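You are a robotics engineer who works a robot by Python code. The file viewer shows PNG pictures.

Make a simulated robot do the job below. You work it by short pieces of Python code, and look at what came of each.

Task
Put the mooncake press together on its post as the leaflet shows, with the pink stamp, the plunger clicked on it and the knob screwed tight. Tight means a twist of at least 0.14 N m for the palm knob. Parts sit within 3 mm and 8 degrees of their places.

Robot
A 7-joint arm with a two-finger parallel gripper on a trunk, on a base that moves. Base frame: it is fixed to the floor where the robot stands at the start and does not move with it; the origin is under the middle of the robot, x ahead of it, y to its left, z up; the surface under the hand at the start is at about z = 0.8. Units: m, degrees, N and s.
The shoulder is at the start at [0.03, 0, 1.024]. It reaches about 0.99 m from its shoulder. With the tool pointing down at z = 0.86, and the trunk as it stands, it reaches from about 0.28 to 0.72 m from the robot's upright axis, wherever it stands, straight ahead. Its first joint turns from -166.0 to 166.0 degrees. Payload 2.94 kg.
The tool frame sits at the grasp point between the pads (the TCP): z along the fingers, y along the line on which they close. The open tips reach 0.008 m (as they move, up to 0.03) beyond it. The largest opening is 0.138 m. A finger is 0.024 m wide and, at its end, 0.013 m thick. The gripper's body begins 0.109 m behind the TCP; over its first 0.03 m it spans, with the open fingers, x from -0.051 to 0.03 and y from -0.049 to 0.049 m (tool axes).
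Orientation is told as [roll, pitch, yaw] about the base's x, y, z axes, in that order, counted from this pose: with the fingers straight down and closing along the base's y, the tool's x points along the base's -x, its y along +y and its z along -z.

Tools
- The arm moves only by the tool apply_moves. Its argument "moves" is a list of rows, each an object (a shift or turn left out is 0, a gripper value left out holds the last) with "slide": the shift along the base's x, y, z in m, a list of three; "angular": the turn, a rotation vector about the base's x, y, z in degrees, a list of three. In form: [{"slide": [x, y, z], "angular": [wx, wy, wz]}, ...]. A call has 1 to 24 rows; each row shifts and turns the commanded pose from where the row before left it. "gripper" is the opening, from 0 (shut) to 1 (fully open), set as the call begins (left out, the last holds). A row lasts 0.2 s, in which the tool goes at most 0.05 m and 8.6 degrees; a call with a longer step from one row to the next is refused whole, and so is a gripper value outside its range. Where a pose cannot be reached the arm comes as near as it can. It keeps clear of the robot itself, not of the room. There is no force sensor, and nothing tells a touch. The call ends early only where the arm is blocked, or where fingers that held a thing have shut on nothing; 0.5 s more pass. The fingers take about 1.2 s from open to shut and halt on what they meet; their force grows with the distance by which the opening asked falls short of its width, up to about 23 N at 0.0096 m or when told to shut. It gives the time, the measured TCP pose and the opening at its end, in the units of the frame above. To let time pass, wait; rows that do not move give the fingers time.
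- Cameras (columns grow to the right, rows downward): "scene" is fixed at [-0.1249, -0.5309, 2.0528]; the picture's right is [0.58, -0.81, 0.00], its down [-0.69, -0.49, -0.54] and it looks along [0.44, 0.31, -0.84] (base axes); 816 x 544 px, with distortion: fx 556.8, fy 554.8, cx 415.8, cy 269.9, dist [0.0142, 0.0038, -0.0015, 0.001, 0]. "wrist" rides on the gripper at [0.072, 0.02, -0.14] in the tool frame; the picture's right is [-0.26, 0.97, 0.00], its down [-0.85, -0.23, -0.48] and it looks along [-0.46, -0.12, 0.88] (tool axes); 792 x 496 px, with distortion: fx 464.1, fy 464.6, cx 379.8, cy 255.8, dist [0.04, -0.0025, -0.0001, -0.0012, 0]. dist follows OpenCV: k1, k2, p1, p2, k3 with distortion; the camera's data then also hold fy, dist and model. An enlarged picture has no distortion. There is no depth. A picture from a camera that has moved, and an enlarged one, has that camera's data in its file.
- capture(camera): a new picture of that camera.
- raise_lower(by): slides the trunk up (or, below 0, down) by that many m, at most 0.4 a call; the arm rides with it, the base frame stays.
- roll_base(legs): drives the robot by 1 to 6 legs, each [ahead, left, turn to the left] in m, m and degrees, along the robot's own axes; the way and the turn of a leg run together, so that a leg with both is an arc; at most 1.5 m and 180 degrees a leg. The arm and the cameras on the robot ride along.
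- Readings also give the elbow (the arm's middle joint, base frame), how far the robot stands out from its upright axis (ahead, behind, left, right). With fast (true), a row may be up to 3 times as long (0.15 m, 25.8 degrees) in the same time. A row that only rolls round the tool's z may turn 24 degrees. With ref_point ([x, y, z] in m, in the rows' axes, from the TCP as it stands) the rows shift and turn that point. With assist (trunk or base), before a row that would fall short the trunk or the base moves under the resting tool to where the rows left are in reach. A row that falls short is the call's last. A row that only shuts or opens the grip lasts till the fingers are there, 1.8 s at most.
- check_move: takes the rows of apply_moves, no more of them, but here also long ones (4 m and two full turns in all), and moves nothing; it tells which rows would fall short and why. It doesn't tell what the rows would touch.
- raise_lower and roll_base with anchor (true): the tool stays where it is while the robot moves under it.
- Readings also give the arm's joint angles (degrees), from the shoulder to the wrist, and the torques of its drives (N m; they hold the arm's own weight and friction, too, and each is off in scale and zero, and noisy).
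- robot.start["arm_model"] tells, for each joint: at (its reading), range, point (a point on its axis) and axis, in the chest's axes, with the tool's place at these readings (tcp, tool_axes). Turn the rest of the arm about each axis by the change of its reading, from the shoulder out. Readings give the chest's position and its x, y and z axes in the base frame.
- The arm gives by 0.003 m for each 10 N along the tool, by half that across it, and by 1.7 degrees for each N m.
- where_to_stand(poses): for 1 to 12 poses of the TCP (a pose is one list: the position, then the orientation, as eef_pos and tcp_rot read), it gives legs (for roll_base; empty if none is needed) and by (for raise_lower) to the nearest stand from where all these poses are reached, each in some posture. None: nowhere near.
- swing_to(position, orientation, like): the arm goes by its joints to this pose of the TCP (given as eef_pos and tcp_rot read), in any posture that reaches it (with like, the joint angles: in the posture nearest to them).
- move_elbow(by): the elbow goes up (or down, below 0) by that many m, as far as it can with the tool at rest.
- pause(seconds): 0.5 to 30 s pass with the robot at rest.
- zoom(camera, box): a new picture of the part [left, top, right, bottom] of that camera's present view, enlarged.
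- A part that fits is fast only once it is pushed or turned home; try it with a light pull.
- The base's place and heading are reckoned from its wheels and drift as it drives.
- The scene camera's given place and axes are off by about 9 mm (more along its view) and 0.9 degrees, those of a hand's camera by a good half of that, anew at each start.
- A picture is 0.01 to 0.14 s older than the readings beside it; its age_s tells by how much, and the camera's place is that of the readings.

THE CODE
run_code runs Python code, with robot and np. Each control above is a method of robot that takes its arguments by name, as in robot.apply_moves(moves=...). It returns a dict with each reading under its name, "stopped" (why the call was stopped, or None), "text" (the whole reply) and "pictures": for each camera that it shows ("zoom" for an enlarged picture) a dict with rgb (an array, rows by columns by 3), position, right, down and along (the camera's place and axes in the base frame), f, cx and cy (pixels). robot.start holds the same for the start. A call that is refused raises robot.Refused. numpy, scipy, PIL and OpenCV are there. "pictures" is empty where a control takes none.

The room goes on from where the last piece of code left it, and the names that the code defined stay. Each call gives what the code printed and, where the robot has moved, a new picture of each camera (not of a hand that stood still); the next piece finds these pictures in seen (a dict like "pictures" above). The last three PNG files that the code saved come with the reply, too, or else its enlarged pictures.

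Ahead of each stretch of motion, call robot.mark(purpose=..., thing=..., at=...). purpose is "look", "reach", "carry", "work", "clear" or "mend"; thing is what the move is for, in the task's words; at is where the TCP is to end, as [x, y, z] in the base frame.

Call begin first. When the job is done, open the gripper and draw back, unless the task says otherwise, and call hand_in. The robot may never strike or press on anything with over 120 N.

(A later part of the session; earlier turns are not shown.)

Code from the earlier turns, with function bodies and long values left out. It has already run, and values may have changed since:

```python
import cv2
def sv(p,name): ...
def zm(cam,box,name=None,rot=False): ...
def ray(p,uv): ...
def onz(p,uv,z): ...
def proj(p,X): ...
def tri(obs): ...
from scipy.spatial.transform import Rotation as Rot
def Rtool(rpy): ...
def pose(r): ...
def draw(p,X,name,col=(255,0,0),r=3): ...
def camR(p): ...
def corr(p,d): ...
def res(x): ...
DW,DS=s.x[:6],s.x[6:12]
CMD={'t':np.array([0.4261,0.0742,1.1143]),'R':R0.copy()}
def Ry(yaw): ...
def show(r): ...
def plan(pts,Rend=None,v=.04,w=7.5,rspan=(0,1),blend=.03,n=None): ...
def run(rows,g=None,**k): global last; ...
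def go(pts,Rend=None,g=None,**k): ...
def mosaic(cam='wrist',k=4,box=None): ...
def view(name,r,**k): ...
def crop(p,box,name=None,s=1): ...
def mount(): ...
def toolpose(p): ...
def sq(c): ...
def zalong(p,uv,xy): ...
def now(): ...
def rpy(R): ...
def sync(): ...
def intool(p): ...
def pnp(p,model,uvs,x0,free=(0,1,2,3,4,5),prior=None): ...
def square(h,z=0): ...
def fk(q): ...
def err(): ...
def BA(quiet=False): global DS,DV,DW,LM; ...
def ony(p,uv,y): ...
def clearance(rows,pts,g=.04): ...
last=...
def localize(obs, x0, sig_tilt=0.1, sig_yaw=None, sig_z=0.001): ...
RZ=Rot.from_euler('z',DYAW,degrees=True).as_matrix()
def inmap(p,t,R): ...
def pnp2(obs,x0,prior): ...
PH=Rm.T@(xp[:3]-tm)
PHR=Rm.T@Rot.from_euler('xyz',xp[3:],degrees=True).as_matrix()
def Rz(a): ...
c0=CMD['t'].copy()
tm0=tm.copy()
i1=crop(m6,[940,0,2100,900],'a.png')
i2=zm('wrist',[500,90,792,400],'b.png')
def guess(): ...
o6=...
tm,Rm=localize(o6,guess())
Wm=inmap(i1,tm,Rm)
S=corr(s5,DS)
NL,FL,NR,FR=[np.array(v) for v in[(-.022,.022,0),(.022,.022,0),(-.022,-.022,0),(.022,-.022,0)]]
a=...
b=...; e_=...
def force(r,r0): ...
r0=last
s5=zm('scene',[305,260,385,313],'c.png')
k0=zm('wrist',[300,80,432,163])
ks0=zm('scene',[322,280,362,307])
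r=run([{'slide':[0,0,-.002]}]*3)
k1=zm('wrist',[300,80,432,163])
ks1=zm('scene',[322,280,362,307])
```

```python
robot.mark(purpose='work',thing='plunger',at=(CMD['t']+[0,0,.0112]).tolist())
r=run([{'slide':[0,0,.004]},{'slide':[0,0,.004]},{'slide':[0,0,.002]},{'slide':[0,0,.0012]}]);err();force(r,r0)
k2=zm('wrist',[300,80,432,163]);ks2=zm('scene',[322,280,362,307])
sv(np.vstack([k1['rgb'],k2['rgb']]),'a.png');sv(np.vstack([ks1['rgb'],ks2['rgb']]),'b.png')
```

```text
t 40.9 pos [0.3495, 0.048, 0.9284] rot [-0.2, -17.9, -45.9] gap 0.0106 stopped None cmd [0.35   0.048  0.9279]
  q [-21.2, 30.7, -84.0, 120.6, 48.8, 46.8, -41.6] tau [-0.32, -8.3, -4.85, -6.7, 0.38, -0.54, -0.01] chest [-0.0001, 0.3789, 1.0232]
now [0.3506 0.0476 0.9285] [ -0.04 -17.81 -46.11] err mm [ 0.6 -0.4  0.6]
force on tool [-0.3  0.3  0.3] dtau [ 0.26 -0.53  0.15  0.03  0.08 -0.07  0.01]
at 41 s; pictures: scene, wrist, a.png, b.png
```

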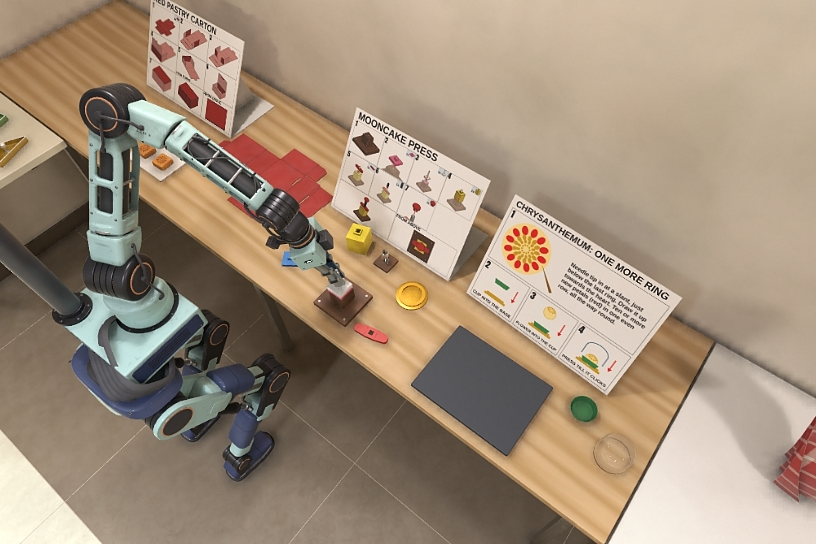

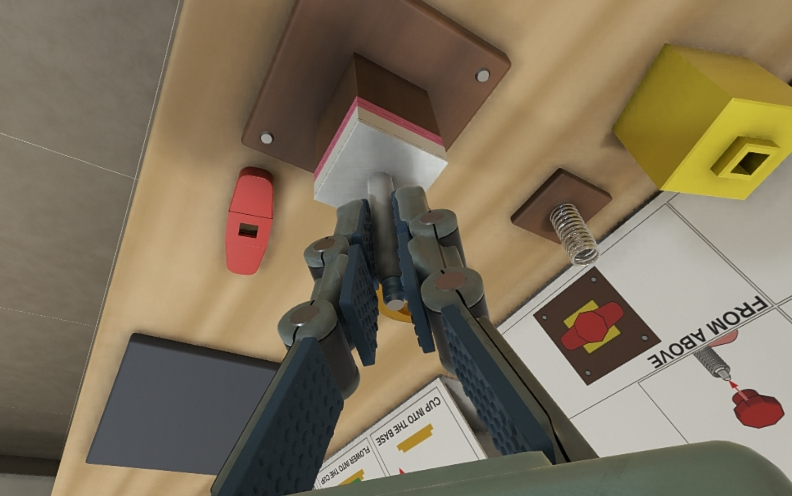

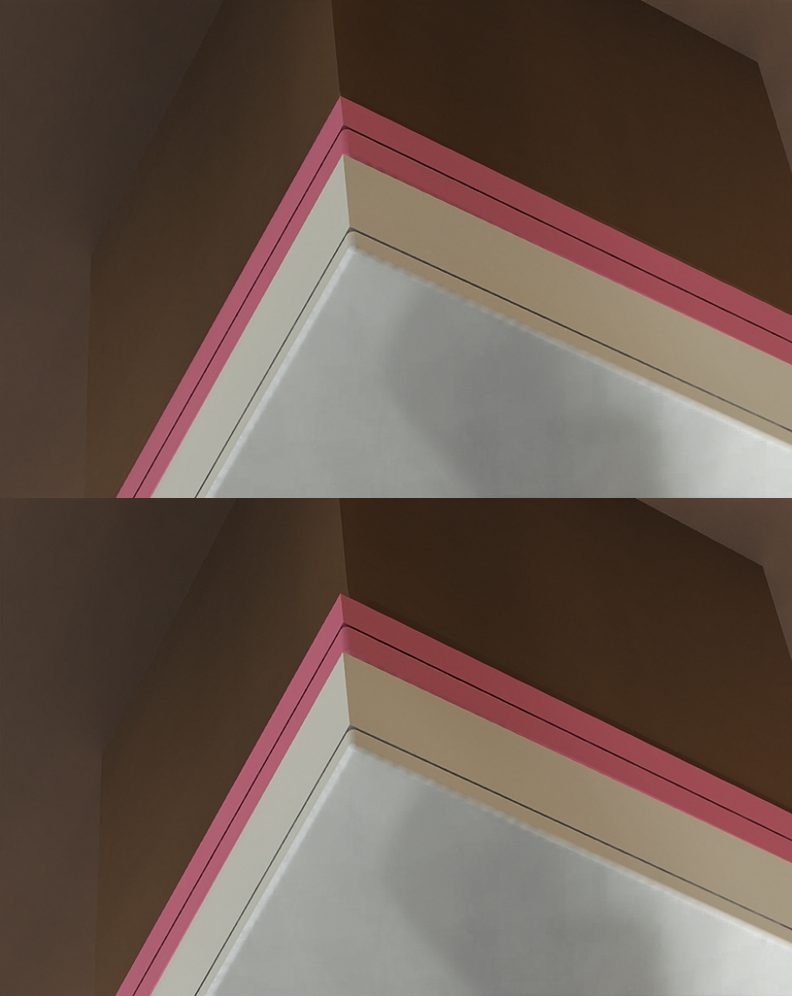

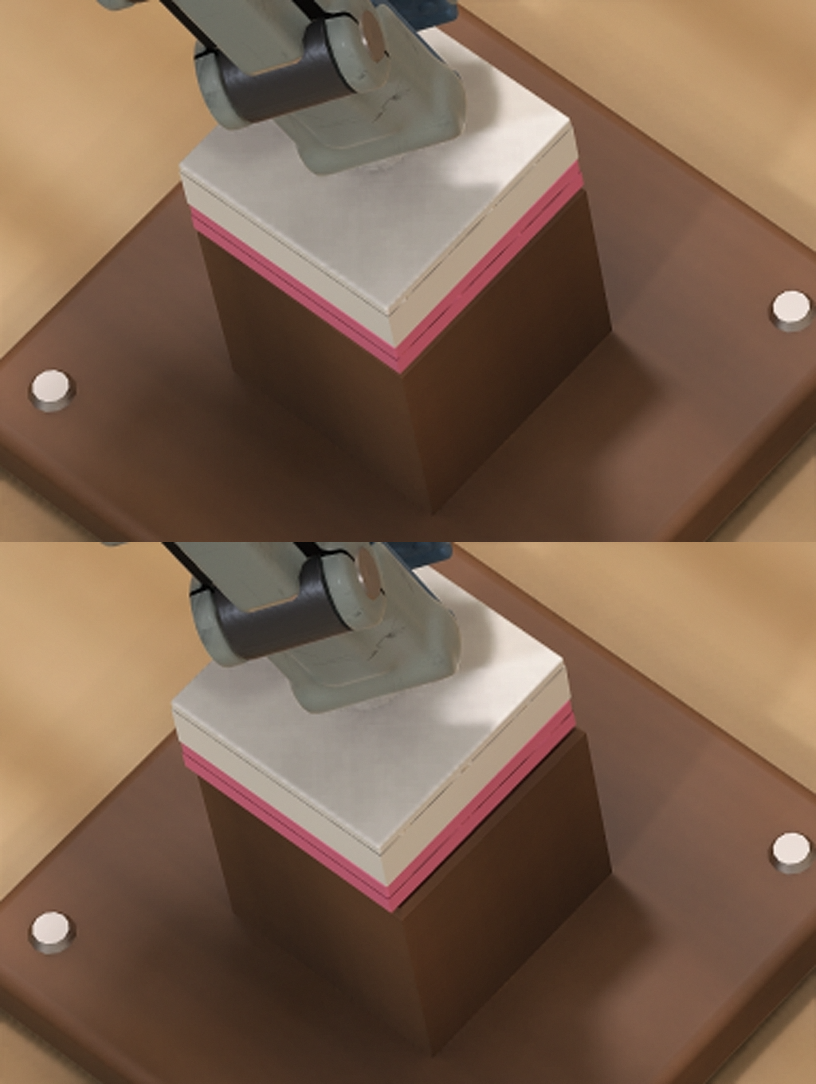

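```python
robot.mark(purpose='work',thing='plunger',at=(CMD['t']+[.0005,-.0006,-.0038]).tolist())
r=run([{'slide':[.0005,-.0006,-.002]},{'slide':[0,0,-.0018]}]);force(r,r0)
ks3=zm('scene',[322,280,362,307])
def M2O(X): return RZ@(np.array(X,float)-[.3446,.037,.9645])+[.3511,.0354,.9635]
def RM(rpy_): return RZ@Rtool(rpy_)
cs,ys,_=sq([LM[n] for n in['slNL','slNR','slFR','slFL']]);print(cs,ys,_)
hov=M2O([cs[0],cs[1],.925])
rows=[{}]+plan([CMD['t']+[-.005,.005,.085],hov+[-.02,-.01,.075],hov],RM([0,0,ys]),v=.04,blend=.04,rspan=(.2,.9))
print(len(rows),robot.check_move(moves=rows+[{'slide':[0,0,-.065]}])['text']);sv(ks3,'a.png')
```

```text
t 41.4 pos [0.3508, 0.0455, 0.9264] rot [-0.1, -18.1, -45.9] gap 0.0106 stopped None cmd [0.3505 0.0474 0.9241]
  q [-20.7, 30.7, -83.4, 120.7, 49.3, 46.2, -42.0] tau [-0.43, -7.3, -3.98, -4.88, 0.15, -0.13, -0.03] chest [-0.0002, 0.3791, 1.0234]
force on tool [ 0.1 -0.2  4.7] dtau [ 0.15  0.47  1.02  1.85 -0.15  0.34 -0.01]
[0.511  0.1228 0.8592] 16.57433317909017 [0.0522 0.0521 0.0526 0.0519]
16 every row is in reach
at 41 s; pictures: scene, wrist, a.png
```

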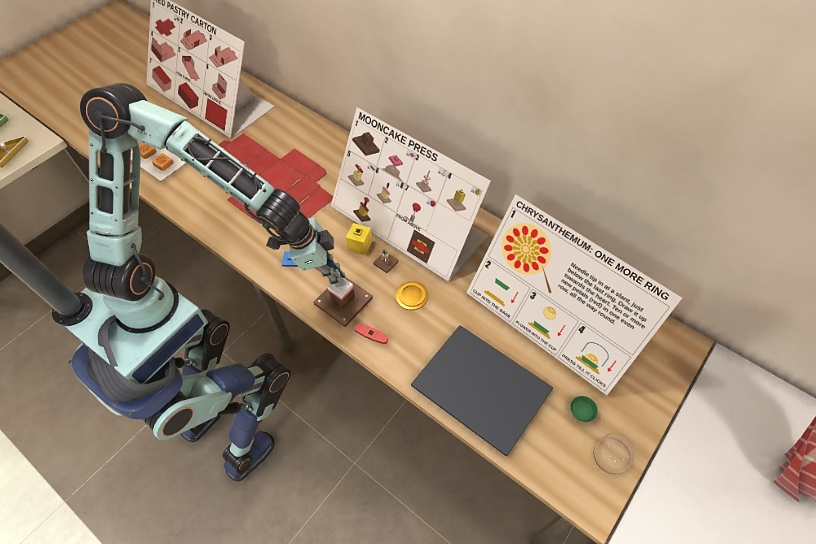

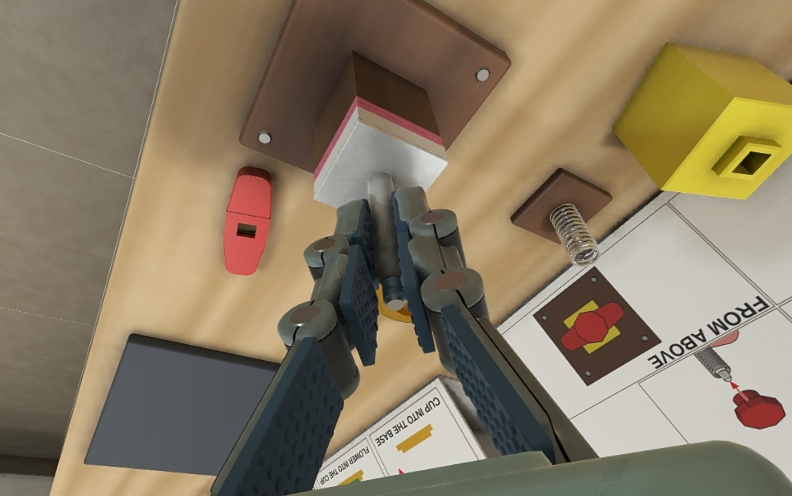

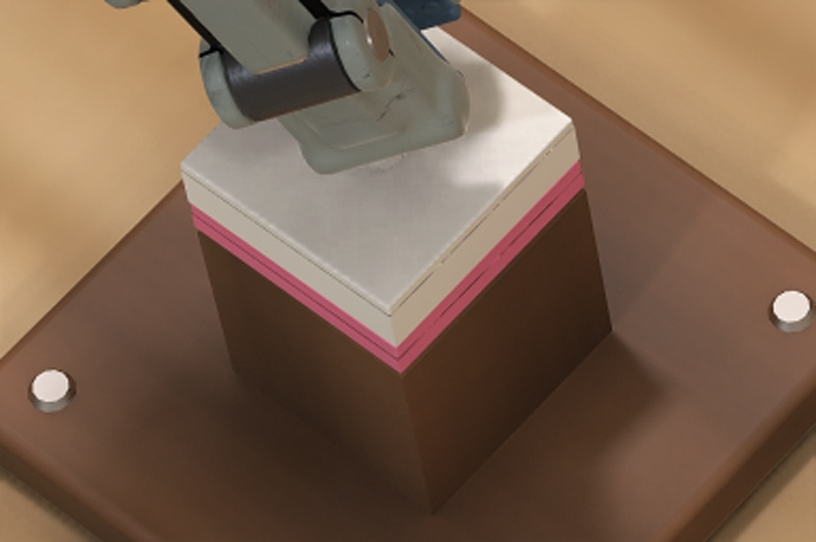

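```python
robot.mark(purpose='clear',thing='plunger',at=CMD['t'].tolist())
r=run([{}],g=.03)
robot.mark(purpose='reach',thing='yellow mould sleeve',at=M2O([cs[0],cs[1],.862]).tolist())
r=run(rows[1:],g=.072);err()
m7=mosaic(box=(130,60,560,300));i1=crop(m7,[520,240,2240,1200],'a.png',.8);ks4=zm('scene',[310,250,385,315],'b.png')
```

```text
t 42.2 pos [0.3514, 0.0472, 0.9246] rot [0.0, -17.8, -46.1] gap 0.03 stopped None cmd [0.3505 0.0474 0.9241]
  q [-20.3, 30.9, -83.0, 120.5, 49.2, 46.6, -41.9] tau [0.04, -7.64, -4.52, -6.78, 0.24, -0.36, -0.01] chest [0.0, 0.3789, 1.0233]
t 45.7 pos [0.5161, 0.1231, 0.9249] rot [-0.1, -0.2, 17.9] gap 0.0714 stopped None cmd [0.5156 0.1247 0.924 ]
  q [-6.5, 43.6, -57.4, 83.5, 37.3, 73.2, -71.1] tau [-0.8, -16.84, -5.58, -6.02, 0.01, -0.1, -0.01] chest [0.0005, 0.3794, 1.0229]
now [0.5166 0.1232 0.9245] [-0.06 -0.04 17.92] err mm [ 1.  -1.5  0.5]
at 46 s; pictures: scene, wrist, a.png, b.png
```

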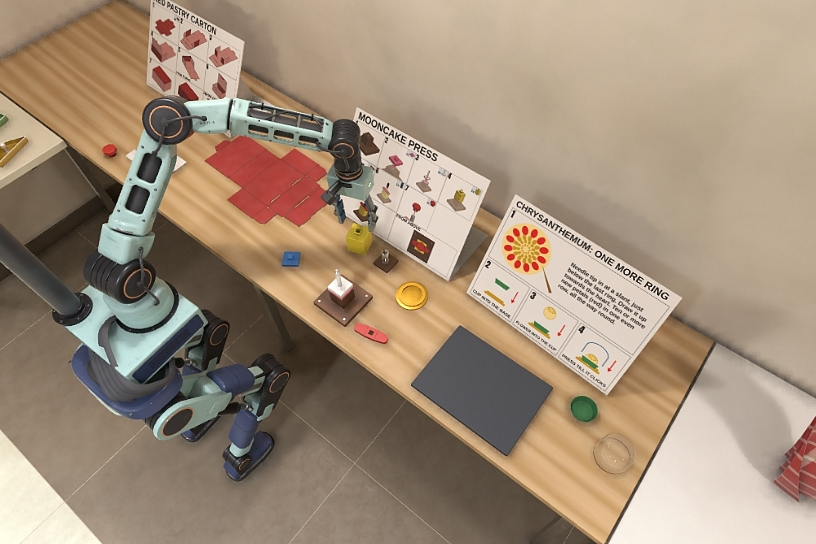

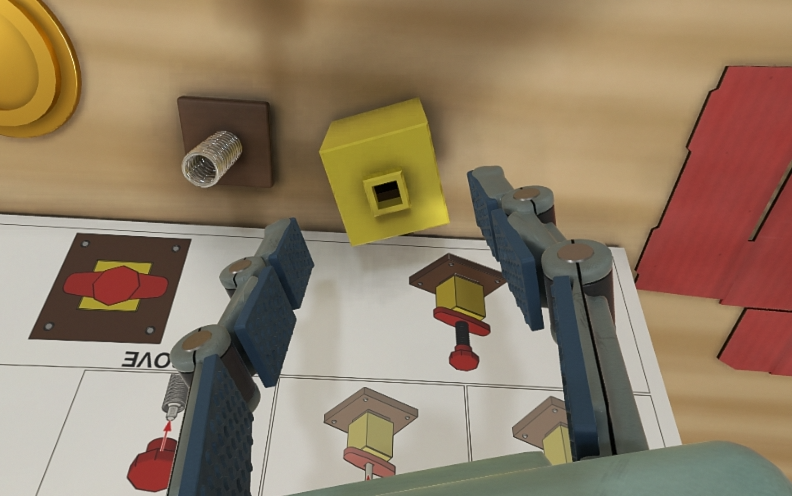

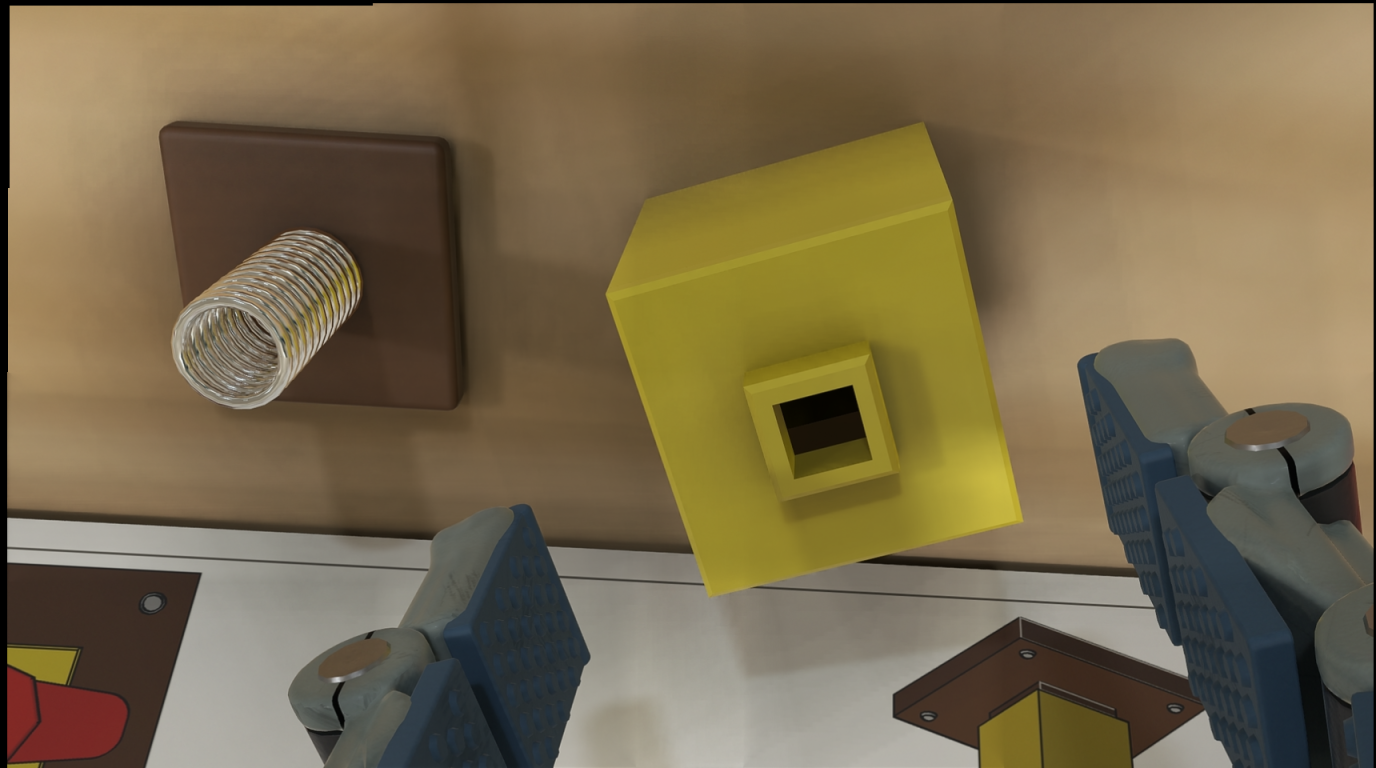

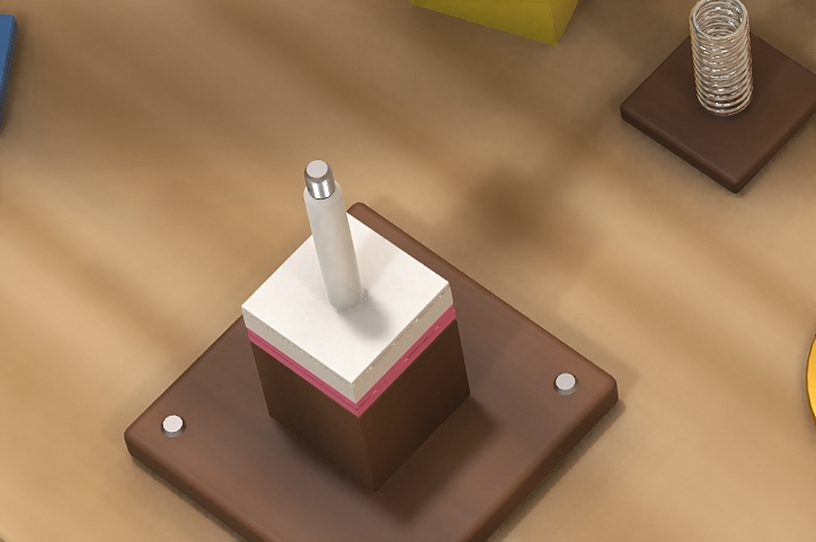

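```python
o7=[('slNRb',i1,(645,199)),('slNLb',i1,(923,122)),('slNR',i1,(606,293)),('slNL',i1,(952,198)),('slFR',i1,(709,597)),('slFL',i1,(1023,522)),('o0',i1,(771.5,405.5)),('o1',i1,(852,385)),('o2',i1,(872.5,459.5)),('o3',i1,(794,479)),('l2',i1,(152.5,603)),('spr',i1,(230,352))]
tm,Rm=localize(o7,guess());T7=(tm,Rm,i1)
S=corr(ks4,DS)
b,e_=pnp2([(S,NL,(241,306)),(S,NR,(353,384)),(S,FR,(451,282))],[.3467,.046,.8772,0,0,-2],[.01,.01,.00001,.01,.01,5]);print('plunger top',b,e_,zalong(S,(317.5,168),b))
d=np.array([cs[0],cs[1],.8625])-tm;print(d)
if np.abs(d[:2]).max()<.003:
    r=go([CMD['t']+RZ@d],Rz(ys-rpy(Rm)[2])@CMD['R'],v=.022)
    r=run([{}],g=.040);err()
    q1=zm('wrist',[270,120,530,310],'a.png')
```

```text
loc [ 0.5112  0.1223  0.9246 -0.0535 -0.0602 16.7266] res [ 0.6  0.5  0.6 -0.3 -1.1  0.6 -0.3  0.5  0.6  1.2 -1.   0.   0.5 -0.9
  0.2 -1.1 -0.5 -0.8  1.   0.4 -0.6 -0.8  0.1  0.7  0.1 -0.2 -0.1]
plunger top [ 0.3474  0.0462  0.8772  0.0001 -0.     -1.5253] [ 1.   0.4 -0.3 -0.6 -0.7  0.2  0.1  0.   0.   0.  -0.   0.1] [0.3473 0.0463 0.9466]
[-0.0002  0.0005 -0.0621]
t 47.0 pos [0.5152, 0.1248, 0.8626] rot [-0.1, -0.2, 17.9] gap 0.0714 stopped None cmd [0.5154 0.1252 0.8619]
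  q [-5.7, 47.5, -54.6, 87.7, 41.0, 66.3, -73.7] tau [-0.1, -17.2, -5.62, -5.75, -0.01, -0.01, -0.05] chest [-0.0, 0.3786, 1.0226]
t 47.8 pos [0.5151, 0.1249, 0.8628] rot [-0.1, -0.2, 17.3] gap 0.0519 stopped None cmd [0.5154 0.1252 0.8619]
  q [-5.8, 47.5, -54.6, 87.7, 41.1, 66.3, -73.2] tau [-0.15, -17.23, -5.52, -5.78, -0.02, 0.0, 0.01] chest [-0.0001, 0.3786, 1.0226]
now [0.5143 0.1243 0.8625] [-0.09 -0.05 17.37] err mm [-1.1 -0.9  0.6]
at 48 s; pictures: scene, wrist, a.png
```

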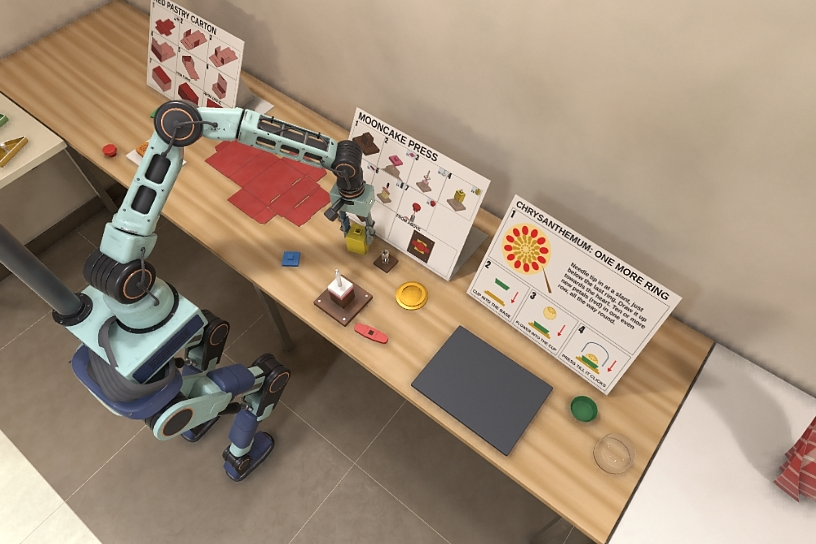

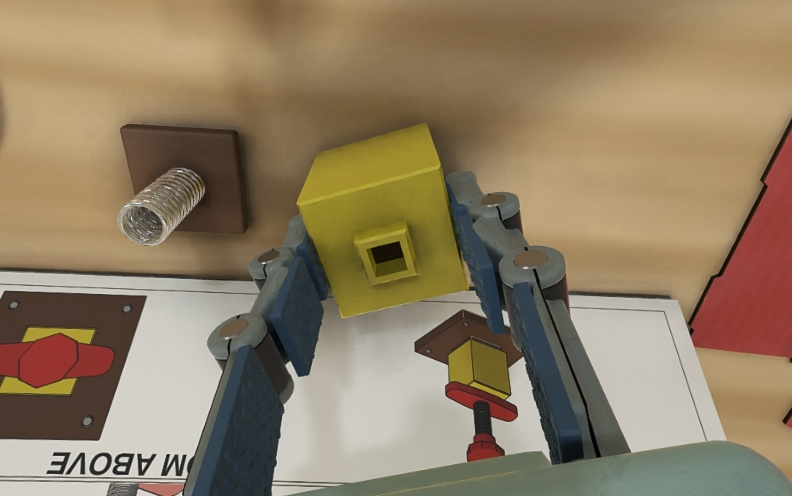

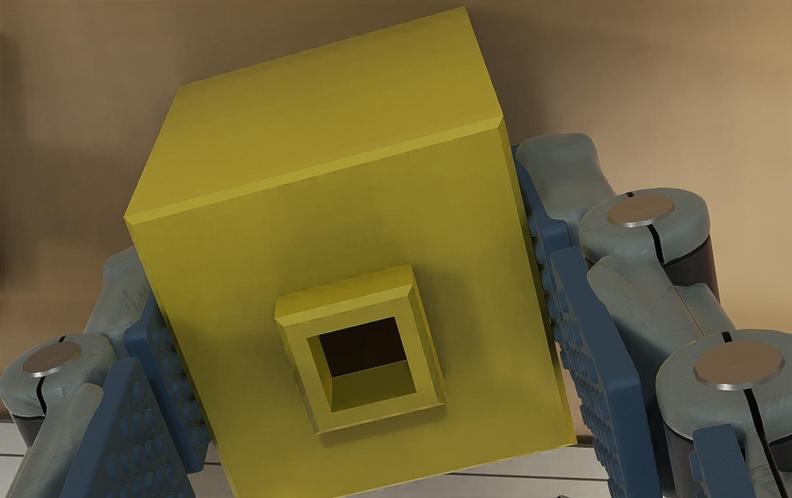

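```python
t,R=toolpose(q1);Wq=corr(q1,DW)
h=.026;o_=.0061
smod=[(-h,-h,0),(-h,h,0),(-h,-h,.0612),(-h,h,.0612),(h,h,.0612),(-o_,-o_,.07),(-o_,o_,.07),(o_,o_,.07),(o_,-o_,.07)]
suv=[(179,86),(465,6),(123,217),(502,112),(577,443),(306,338),(395,316.5),(417,392),(331,412.5)]
x,e_=pnp2([(Wq,X,u) for X,u in zip(smod,suv)],[.515,.124,.798,0,0,17],[.01]*3+[1,1,5]);print(x,e_)
SH=R.T@(x[:3]-t);SHR=R.T@Rot.from_euler('xyz',x[3:],degrees=True).as_matrix();print(SH,SHR)
ROD=np.array([.3470,.0462]);RY=-1.75
Rt=Rtool([0,0,RY-(x[5]-rpy(R)[2])])
tgt=M2O(np.r_[ROD,.895]-Rt@SH);print(tgt)
robot.mark(purpose='carry',thing='yellow mould sleeve',at=(tgt-[0,0,.076]).tolist())
r=go([[CMD['t'][0]-.01,CMD['t'][1],1.035],[tgt[0],tgt[1],1.035],tgt],RZ@Rt,v=.035,blend=.035,rspan=(.15,.7));err()
m8=mosaic(box=(60,0,560,310));i1=crop(m8,[240,0,2240,1240],'a.png',.75);ks5=zm('scene',[300,250,390,322],'b.png')
```

```text
[ 0.5142  0.1244  0.7978  0.0085 -0.1307 17.742 ] [ 0.4  0.4 -0.9 -0.5 -0.  -0.7  0.6  1.6  1.  -0.2 -0.4 -0.4 -0.8 -1.1
  0.1  0.4  0.1  0.6 -0.1  0.  -0.   0.  -0.1  0.1]
[0.0001 0.0002 0.0647] [[-1.      0.0064  0.0014]
 [ 0.0064  1.     -0.0018]
 [-0.0014 -0.0017 -1.    ]]
[0.3534 0.0445 0.9587]
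t 51.1 pos [0.3527, 0.0455, 0.9591] rot [-0.1, 0.1, -0.9] gap 0.0519 stopped None cmd [0.3534 0.0445 0.9587]
  q [-3.8, 32.6, -69.4, 99.9, 32.2, 70.5, -71.9] tau [-0.7, -11.78, -5.13, -7.1, -0.14, 0.12, 0.05] chest [-0.0001, 0.3785, 1.0246]
now [0.3523 0.0447 0.9596] [-0.17  0.13 -0.95] err mm [-1.1  0.2  0.9]
at 51 s; pictures: scene, wrist, a.png, b.png
```

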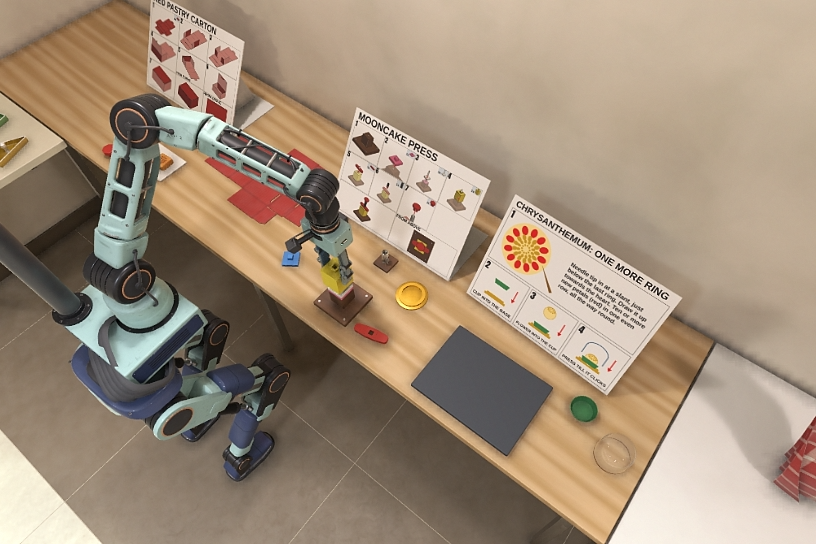

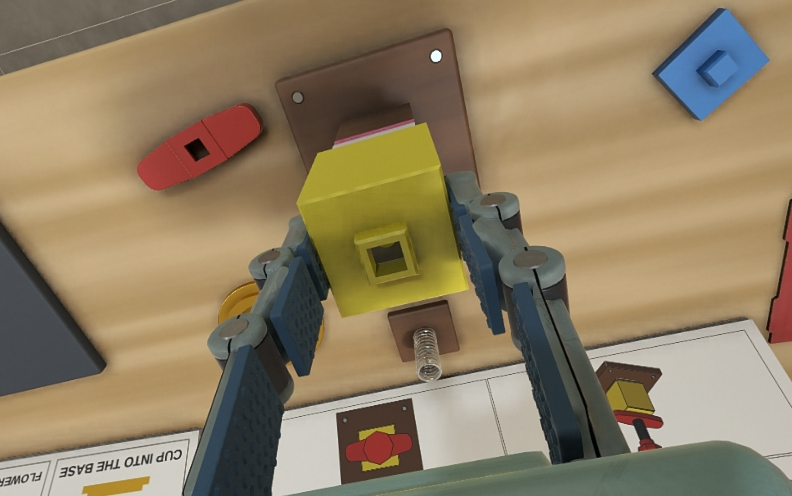

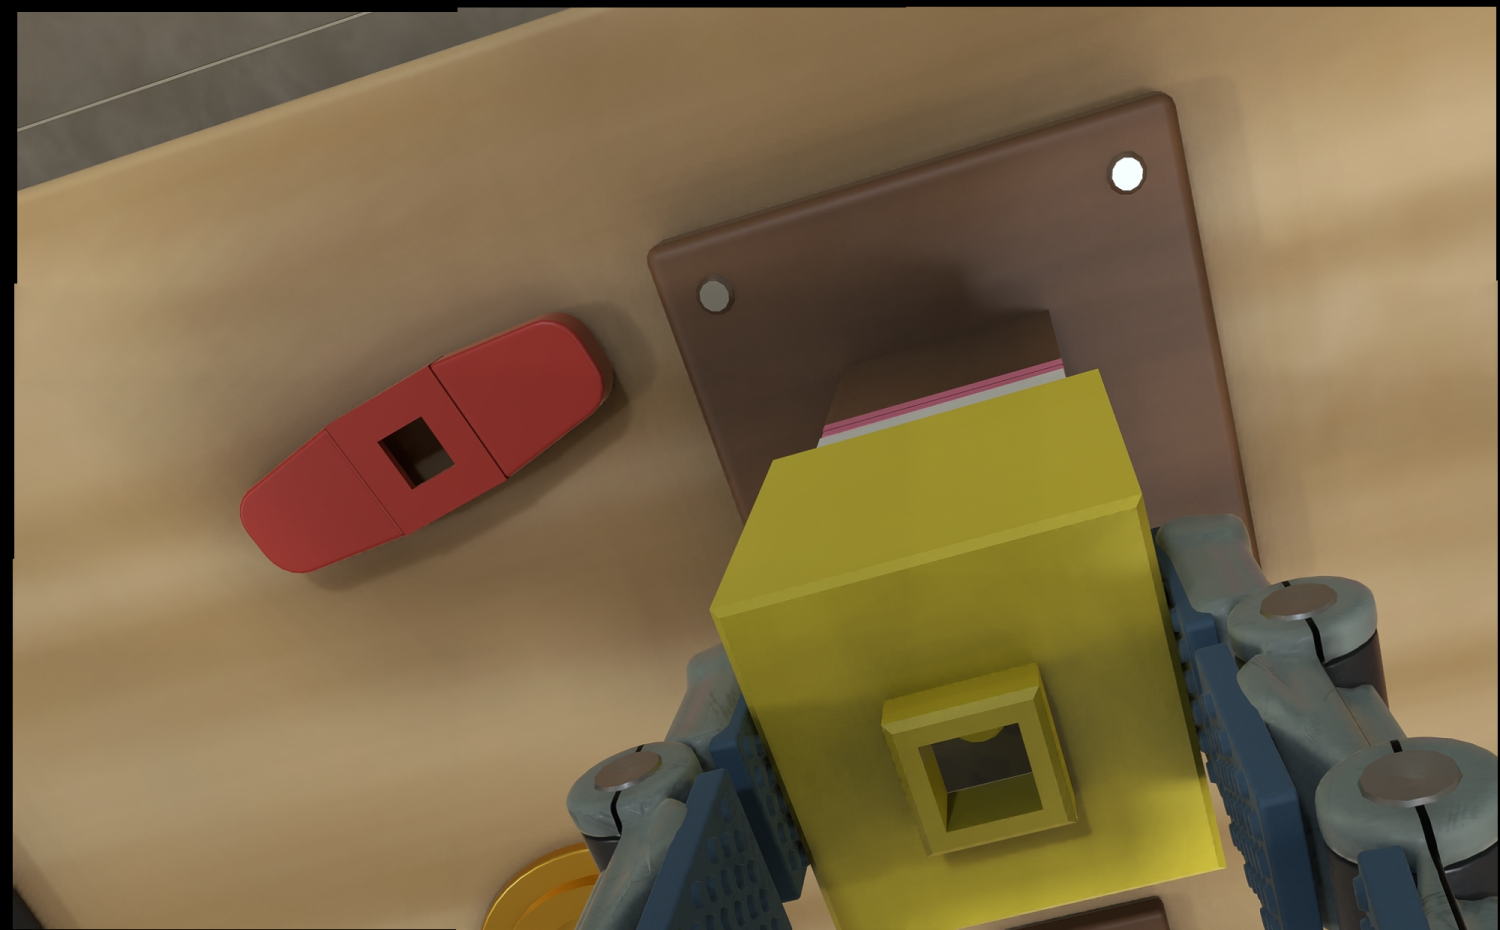

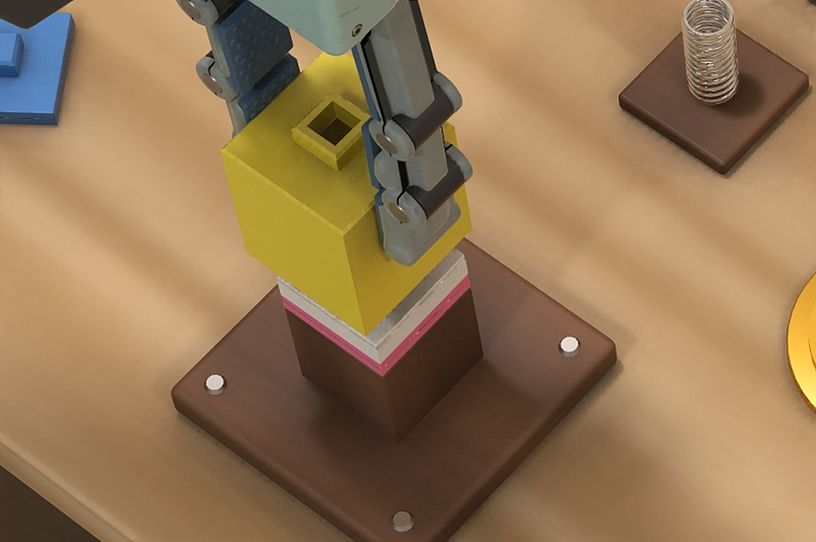

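```python
Wf=seen['wrist']
o8=[('sNR',i1,(714,296)),('sNL',i1,(1127.5,174)),('h0',i1,(377,442)),('h1',i1,(421,416.5)),('h2',i1,(455.5,463.5)),('h3',i1,(412.5,489.5))]
tm,Rm=localize(o8,guess());T8=(tm,Rm,i1)
Wm=inmap(i1,tm,Rm);S=corr(ks5,DS)
print('sleeve from grip',tm+Rm@SH,Rot.from_matrix(Rm@SHR).as_euler('xyz',degrees=True))
ob=[(Wm,X,u) for X,u in zip(smod,[(773,460),(1098,368),(709.5,609),(1141,490),(1226,867),(918,746.5),(1018.5,722.5),(1043,808.5),(946,832)])]
ob+=[(S,(-h,h,0),(245,246)),(S,(-h,-h,0),(365,336)),(S,(h,-h,0),(472,229)),(S,(-h,h,.0612),(221,152)),(S,(-h,-h,.0612),(344,238))]
x,e_=pnp2(ob,[.347,.046,.895,0,0,-2],[.01]*3+[1,1,5]);print('sleeve',x,e_)
a,e_=pnp2([(Wm,NL,(1061,358)),(Wm,NR,(824,426)),(S,NL,(283,305)),(S,NR,(384,377)),(S,FR,(471,286))],[.3467,.046,.8576,0,0,-2],[.01]*3+[.01,.01,5]);print('stamp bottom',a,e_)
b,e_=pnp2([(Wm,NL,(1064,368)),(Wm,NR,(819,439)),(S,NL,(280,295)),(S,NR,(380,365)),(S,FR,(469,276))],[.3467,.046,.8656,0,0,-2],[.01]*3+[.01,.01,5]);print('plunger bottom',b,e_)
print('tip far edge',onz(Wm,(983,742),.9466))
```

```text
loc [ 0.3458  0.0471  0.9596 -0.1822  0.1302 -2.1951] res [ 0.3  0.2 -0.1 -0.2 -0.1 -0.6 -0.2 -0.2  0.   0.8  0.  -0.  -0.1 -0.
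  0.2]
sleeve from grip [0.3456 0.0471 0.895 ] [-0.0814  0.0509 -1.8261]
sleeve [ 0.3457  0.0472  0.8946  0.0889  0.0987 -1.8503] [ 1.4 -0.1  0.4  0.2 -0.1 -0.8  0.1  2.1  0.7 -0.6 -1.3 -0.  -1.  -1.1
  0.5  0.4 -0.3  0.3  1.7  6.2  0.3 -0.1 -0.6 -1.4 -1.5 -1.8 -1.5 -2.1
 -0.1  0.1 -0.   0.1  0.1  0. ]
stamp bottom [ 0.3469  0.0461  0.8583  0.0002  0.     -1.8682] [-0.5  0.7  0.3  0.   1.2  1.6 -1.6 -0.8 -1.  -0.1  0.   0.   0.1  0.
  0.   0. ]
plunger bottom [ 0.347   0.046   0.8658  0.      0.0002 -1.8926] [-1.4  0.7  0.9 -1.5  1.4  0.   0.  -0.1 -0.9 -1.6  0.   0.   0.   0.
  0.   0. ]
tip far edge [0.3503 0.0461 0.9466]
at 51 s; pictures: none, as the robot has not moved
```

```python
def screws(x0,names=('sNL','sNR'),dbg='b.png'):
    t,R=np.array(x0[:3]),Rtool(x0[3:]);base=robot.capture(camera='wrist')['pictures']['wrist'];out=[];ims=[]
    for n in names:
        u=proj(inmap(base,t,R),LM[n]);l=int(np.clip(u[0]-99,0,792-198));tp=int(np.clip(u[1]-62,0,496-124))
        p=zm('wrist',[l,tp,l+198,tp+124]);q=inmap(p,t,R);u=proj(q,LM[n])
        ring=proj(q,LM[n]+.00285*np.array([[np.cos(a),np.sin(a),0] for a in np.linspace(0,2*np.pi,40,endpoint=False)]))-u
        im=cv2.GaussianBlur(p['rgb'],(0,0),.7).astype(np.float32)
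        best=(-1e9,None);dx,dy=np.meshgrid(np.arange(-25,25.1,.5),np.arange(-25,25.1,.5));mx=(u[0]+dx).astype(np.float32);my=(u[1]+dy).astype(np.float32)
        g=lambda o:cv2.remap(im,mx+np.float32(o[0]),my+np.float32(o[1]),cv2.INTER_LINEAR)
        c=g((0,0));sc=0
        for o in ring: sc=sc+np.minimum(np.abs(g(o*1.12)-c).sum(2),50)-np.minimum(np.abs(g(o*.88)-c).sum(2),50)
        sc=cv2.GaussianBlur(sc,(0,0),2);i=np.unravel_index(sc.argmax(),sc.shape);uv=np.array([mx[i],my[i]],float);out.append((n,p,uv))
        v=p['rgb'].copy()
        for o in ring[::2]:cv2.circle(v,tuple(np.round(uv+o).astype(int)),0,(255,0,0),1)
        ims.append(cv2.resize(cv2.getRectSubPix(v,(80,80),tuple(np.round(uv))),None,fx=3,fy=3,interpolation=cv2.INTER_NEAREST))
    if dbg:sv(np.hstack(ims),dbg)
    return out
tm0,c0=tm.copy(),CMD['t'].copy()
ROD=np.array([.3470,.0461])
r=run([{'slide':[.0013,-.0011,-.003]},{'slide':[0,0,-.004]},{'slide':[0,0,-.004]},{'slide':[0,0,-.003]}]);r0=r
tm,Rm=localize(screws(guess()),guess(),sig_tilt=.05,sig_yaw=.1)
print('sleeve',tm+Rm@SH,Rot.from_matrix(Rm@SHR).as_euler('xyz',degrees=True))
q2=zm('wrist',[270,120,530,310],'a.png')
```

```text
t 52.1 pos [0.3555, 0.0435, 0.945] rot [-0.1, 0.1, -0.9] gap 0.0519 stopped None cmd [0.3547 0.0434 0.9447]
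  q [-2.5, 33.7, -67.9, 100.7, 33.3, 68.9, -72.6] tau [-0.35, -12.22, -5.02, -6.44, -0.02, -0.06, 0.0] chest [-0.0001, 0.3785, 1.0246]
loc [ 0.3483  0.0453  0.9459 -0.0946  0.1153 -2.1407] res [ 0.2  0.1 -0.2 -0.1  0.   0.   0.3 -0.2]
sleeve [0.348  0.0454 0.8813] [ 0.0061  0.0354 -1.7718]
at 52 s; pictures: scene, wrist, b.png, a.png
```

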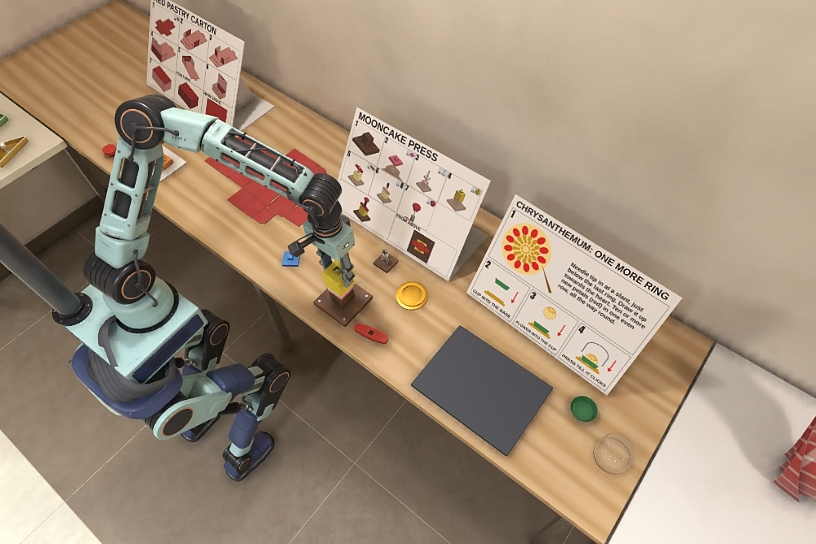

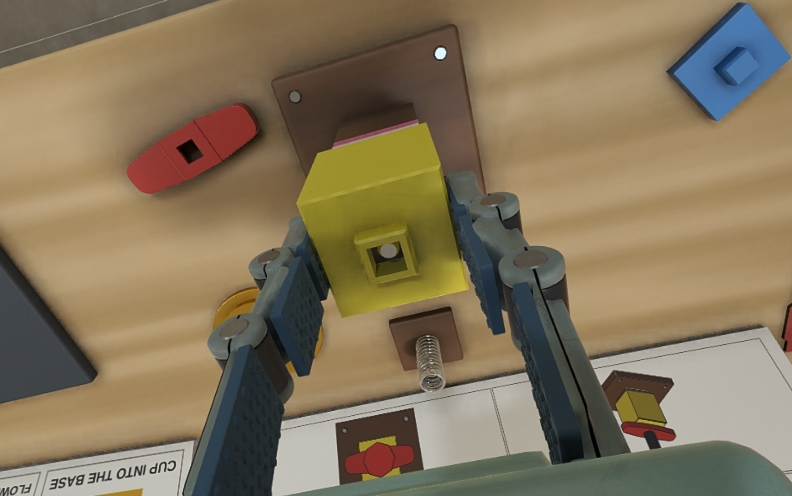

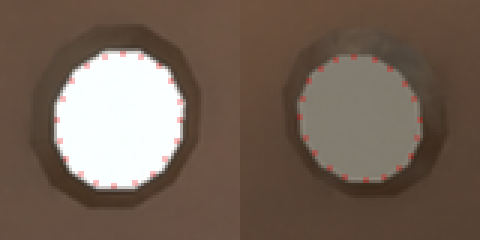

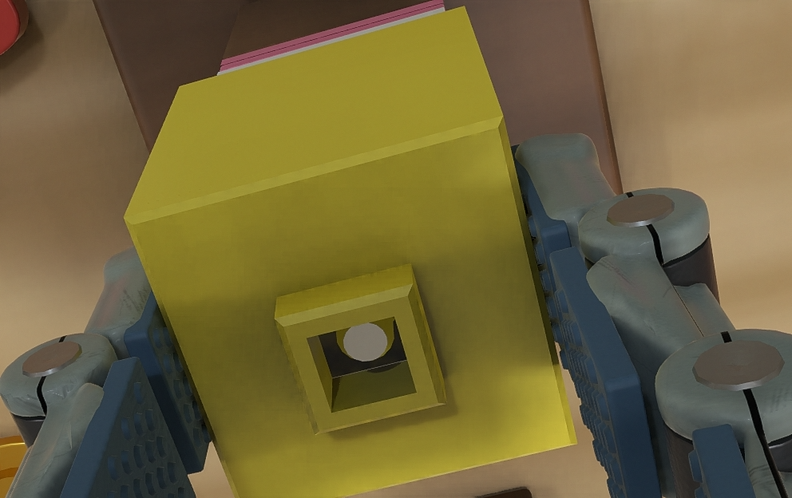

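```python
print('tip',onz(inmap(q2,tm,Rm),(365.5,342),.9466))
tm0,c0=tm.copy(),CMD['t'].copy()
r=run([{'slide':[-.0008,.0006,-.001]},{'slide':[0,0,-.002]},{'slide':[0,0,-.003]},{'slide':[0,0,-.003]},{'slide':[0,0,-.003]}]);F=force(r,r0)
tm,Rm=localize(screws(guess()),guess(),sig_tilt=.05,sig_yaw=.1)
print('sleeve',tm+Rm@SH,Rot.from_matrix(Rm@SHR).as_euler('xyz',degrees=True))
q2=zm('wrist',[270,120,530,310],'a.png');ks5=zm('scene',[300,250,390,322],'c.png')
```

```text
tip [0.3472 0.0462 0.9466]
t 53.4 pos [0.3534, 0.0446, 0.9334] rot [-0.1, 0.1, -1.0] gap 0.0519 stopped None cmd [0.3539 0.044  0.9327]
  q [-2.0, 34.2, -66.9, 101.8, 34.0, 67.3, -73.2] tau [-0.35, -12.22, -5.0, -6.46, 0.01, -0.04, 0.02] chest [-0.0, 0.3785, 1.0246]
force on tool [-0.1 -0.1 -0.1] dtau [ 0.    0.    0.02 -0.02  0.03  0.02  0.02]
loc [ 0.3473  0.0454  0.9342 -0.0074  0.1254 -2.2126] res [ 0.1 -0.2 -0.1  0.3 -0.   0.   0.3  0.3]
sleeve [0.347  0.0456 0.8695] [ 0.0933  0.0449 -1.8439]
at 53 s; pictures: scene, wrist, b.png, a.png, c.png
```

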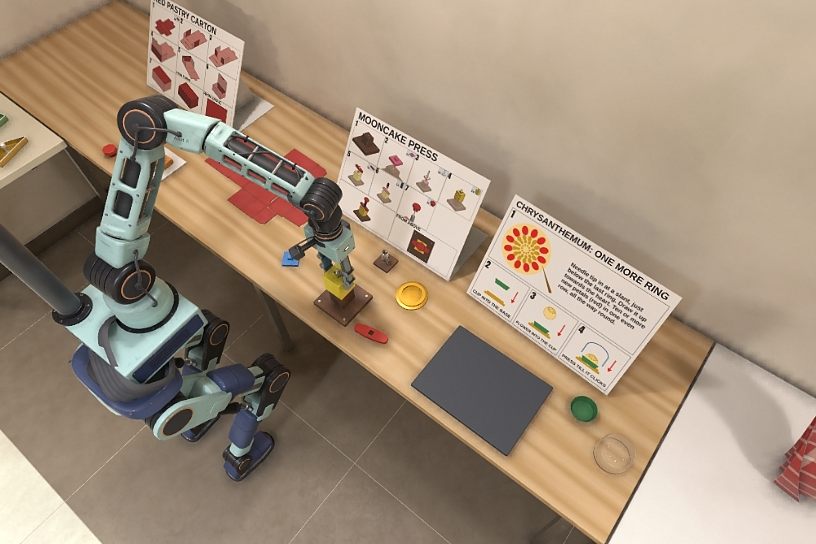

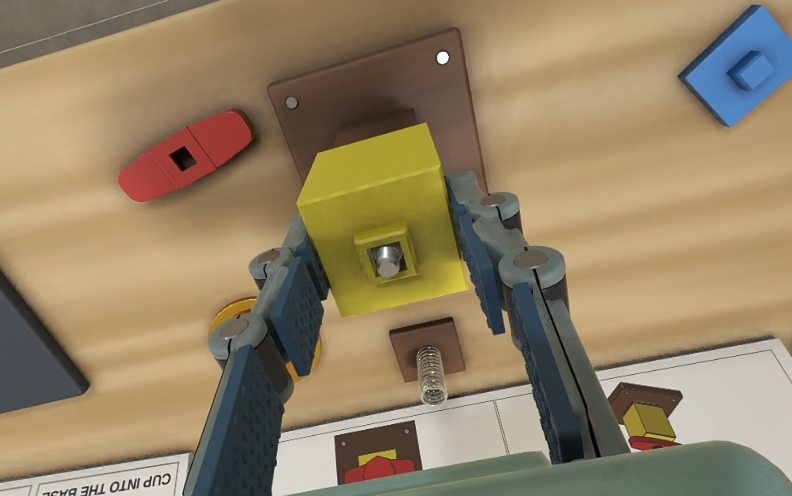

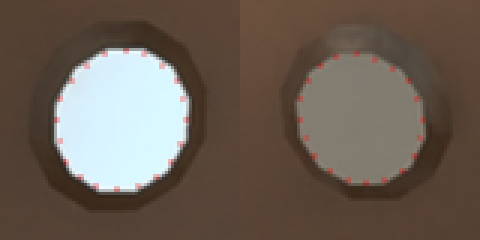

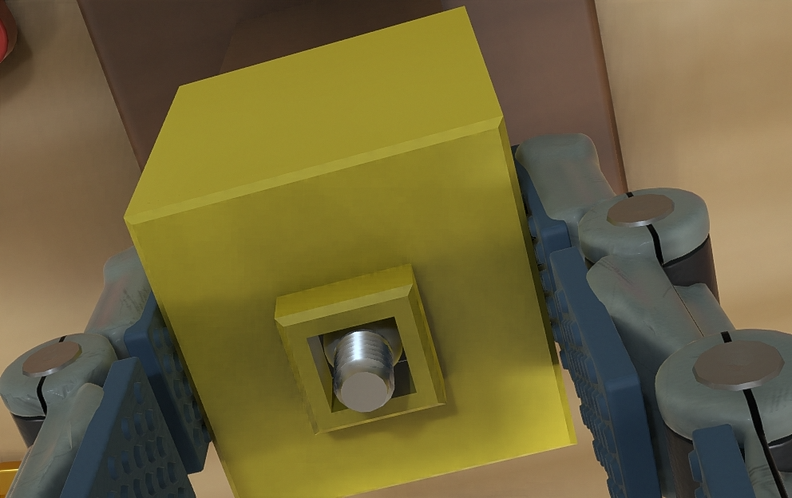

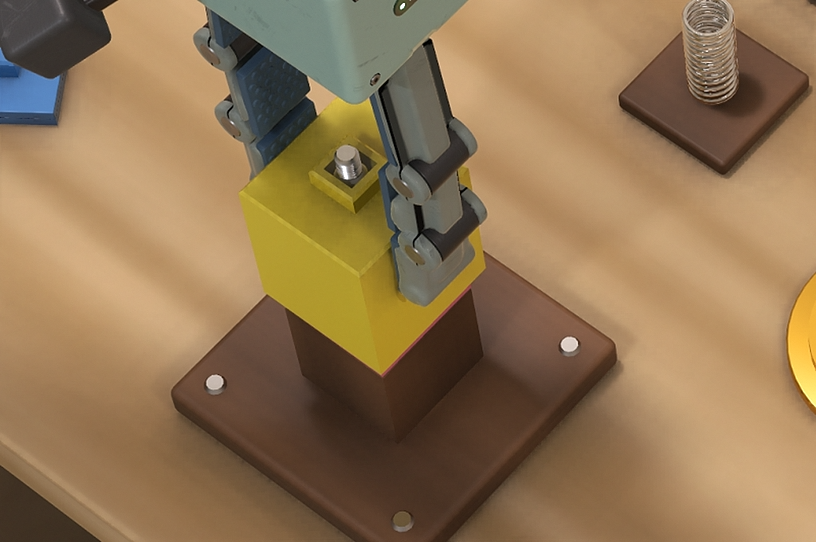

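```python
tm0,c0=tm.copy(),CMD['t'].copy()
r=run([{'slide':[0,.0003,-.005]}]+[{'slide':[0,0,-d]} for d in(.009,.011,.011,.008,.004,.002)]);F=force(r,r0)
tm,Rm=localize(screws(guess()),guess(),sig_tilt=.05,sig_yaw=.1,sig_z=.003)
print('sleeve',tm+Rm@SH,Rot.from_matrix(Rm@SHR).as_euler('xyz',degrees=True))
q2=zm('wrist',[250,110,570,400],'a.png');ks5=zm('scene',[300,250,390,322],'c.png')
```

```text
t 55.0 pos [0.3536, 0.0433, 0.8851] rot [0.0, 0.1, -1.0] gap 0.0519 stopped None cmd [0.3539 0.0443 0.8827]
  q [0.4, 38.0, -63.6, 105.1, 38.6, 62.0, -76.5] tau [0.53, -11.62, -4.66, -5.81, 0.21, -0.84, -0.04] chest [-0.0003, 0.3788, 1.0243]
force on tool [-1.   2.6  4.6] dtau [ 0.88  0.6   0.36  0.63  0.23 -0.78 -0.04]
loc [ 0.3468  0.0454  0.8853  0.0051  0.0533 -2.3005] res [ 0.1  0.3 -0.1 -0.3  0.   0.   0.3 -0.4]
sleeve [0.3466 0.0456 0.8206] [ 0.1054 -0.0272 -1.9318]
at 55 s; pictures: scene, wrist, b.png, a.png, c.png
```

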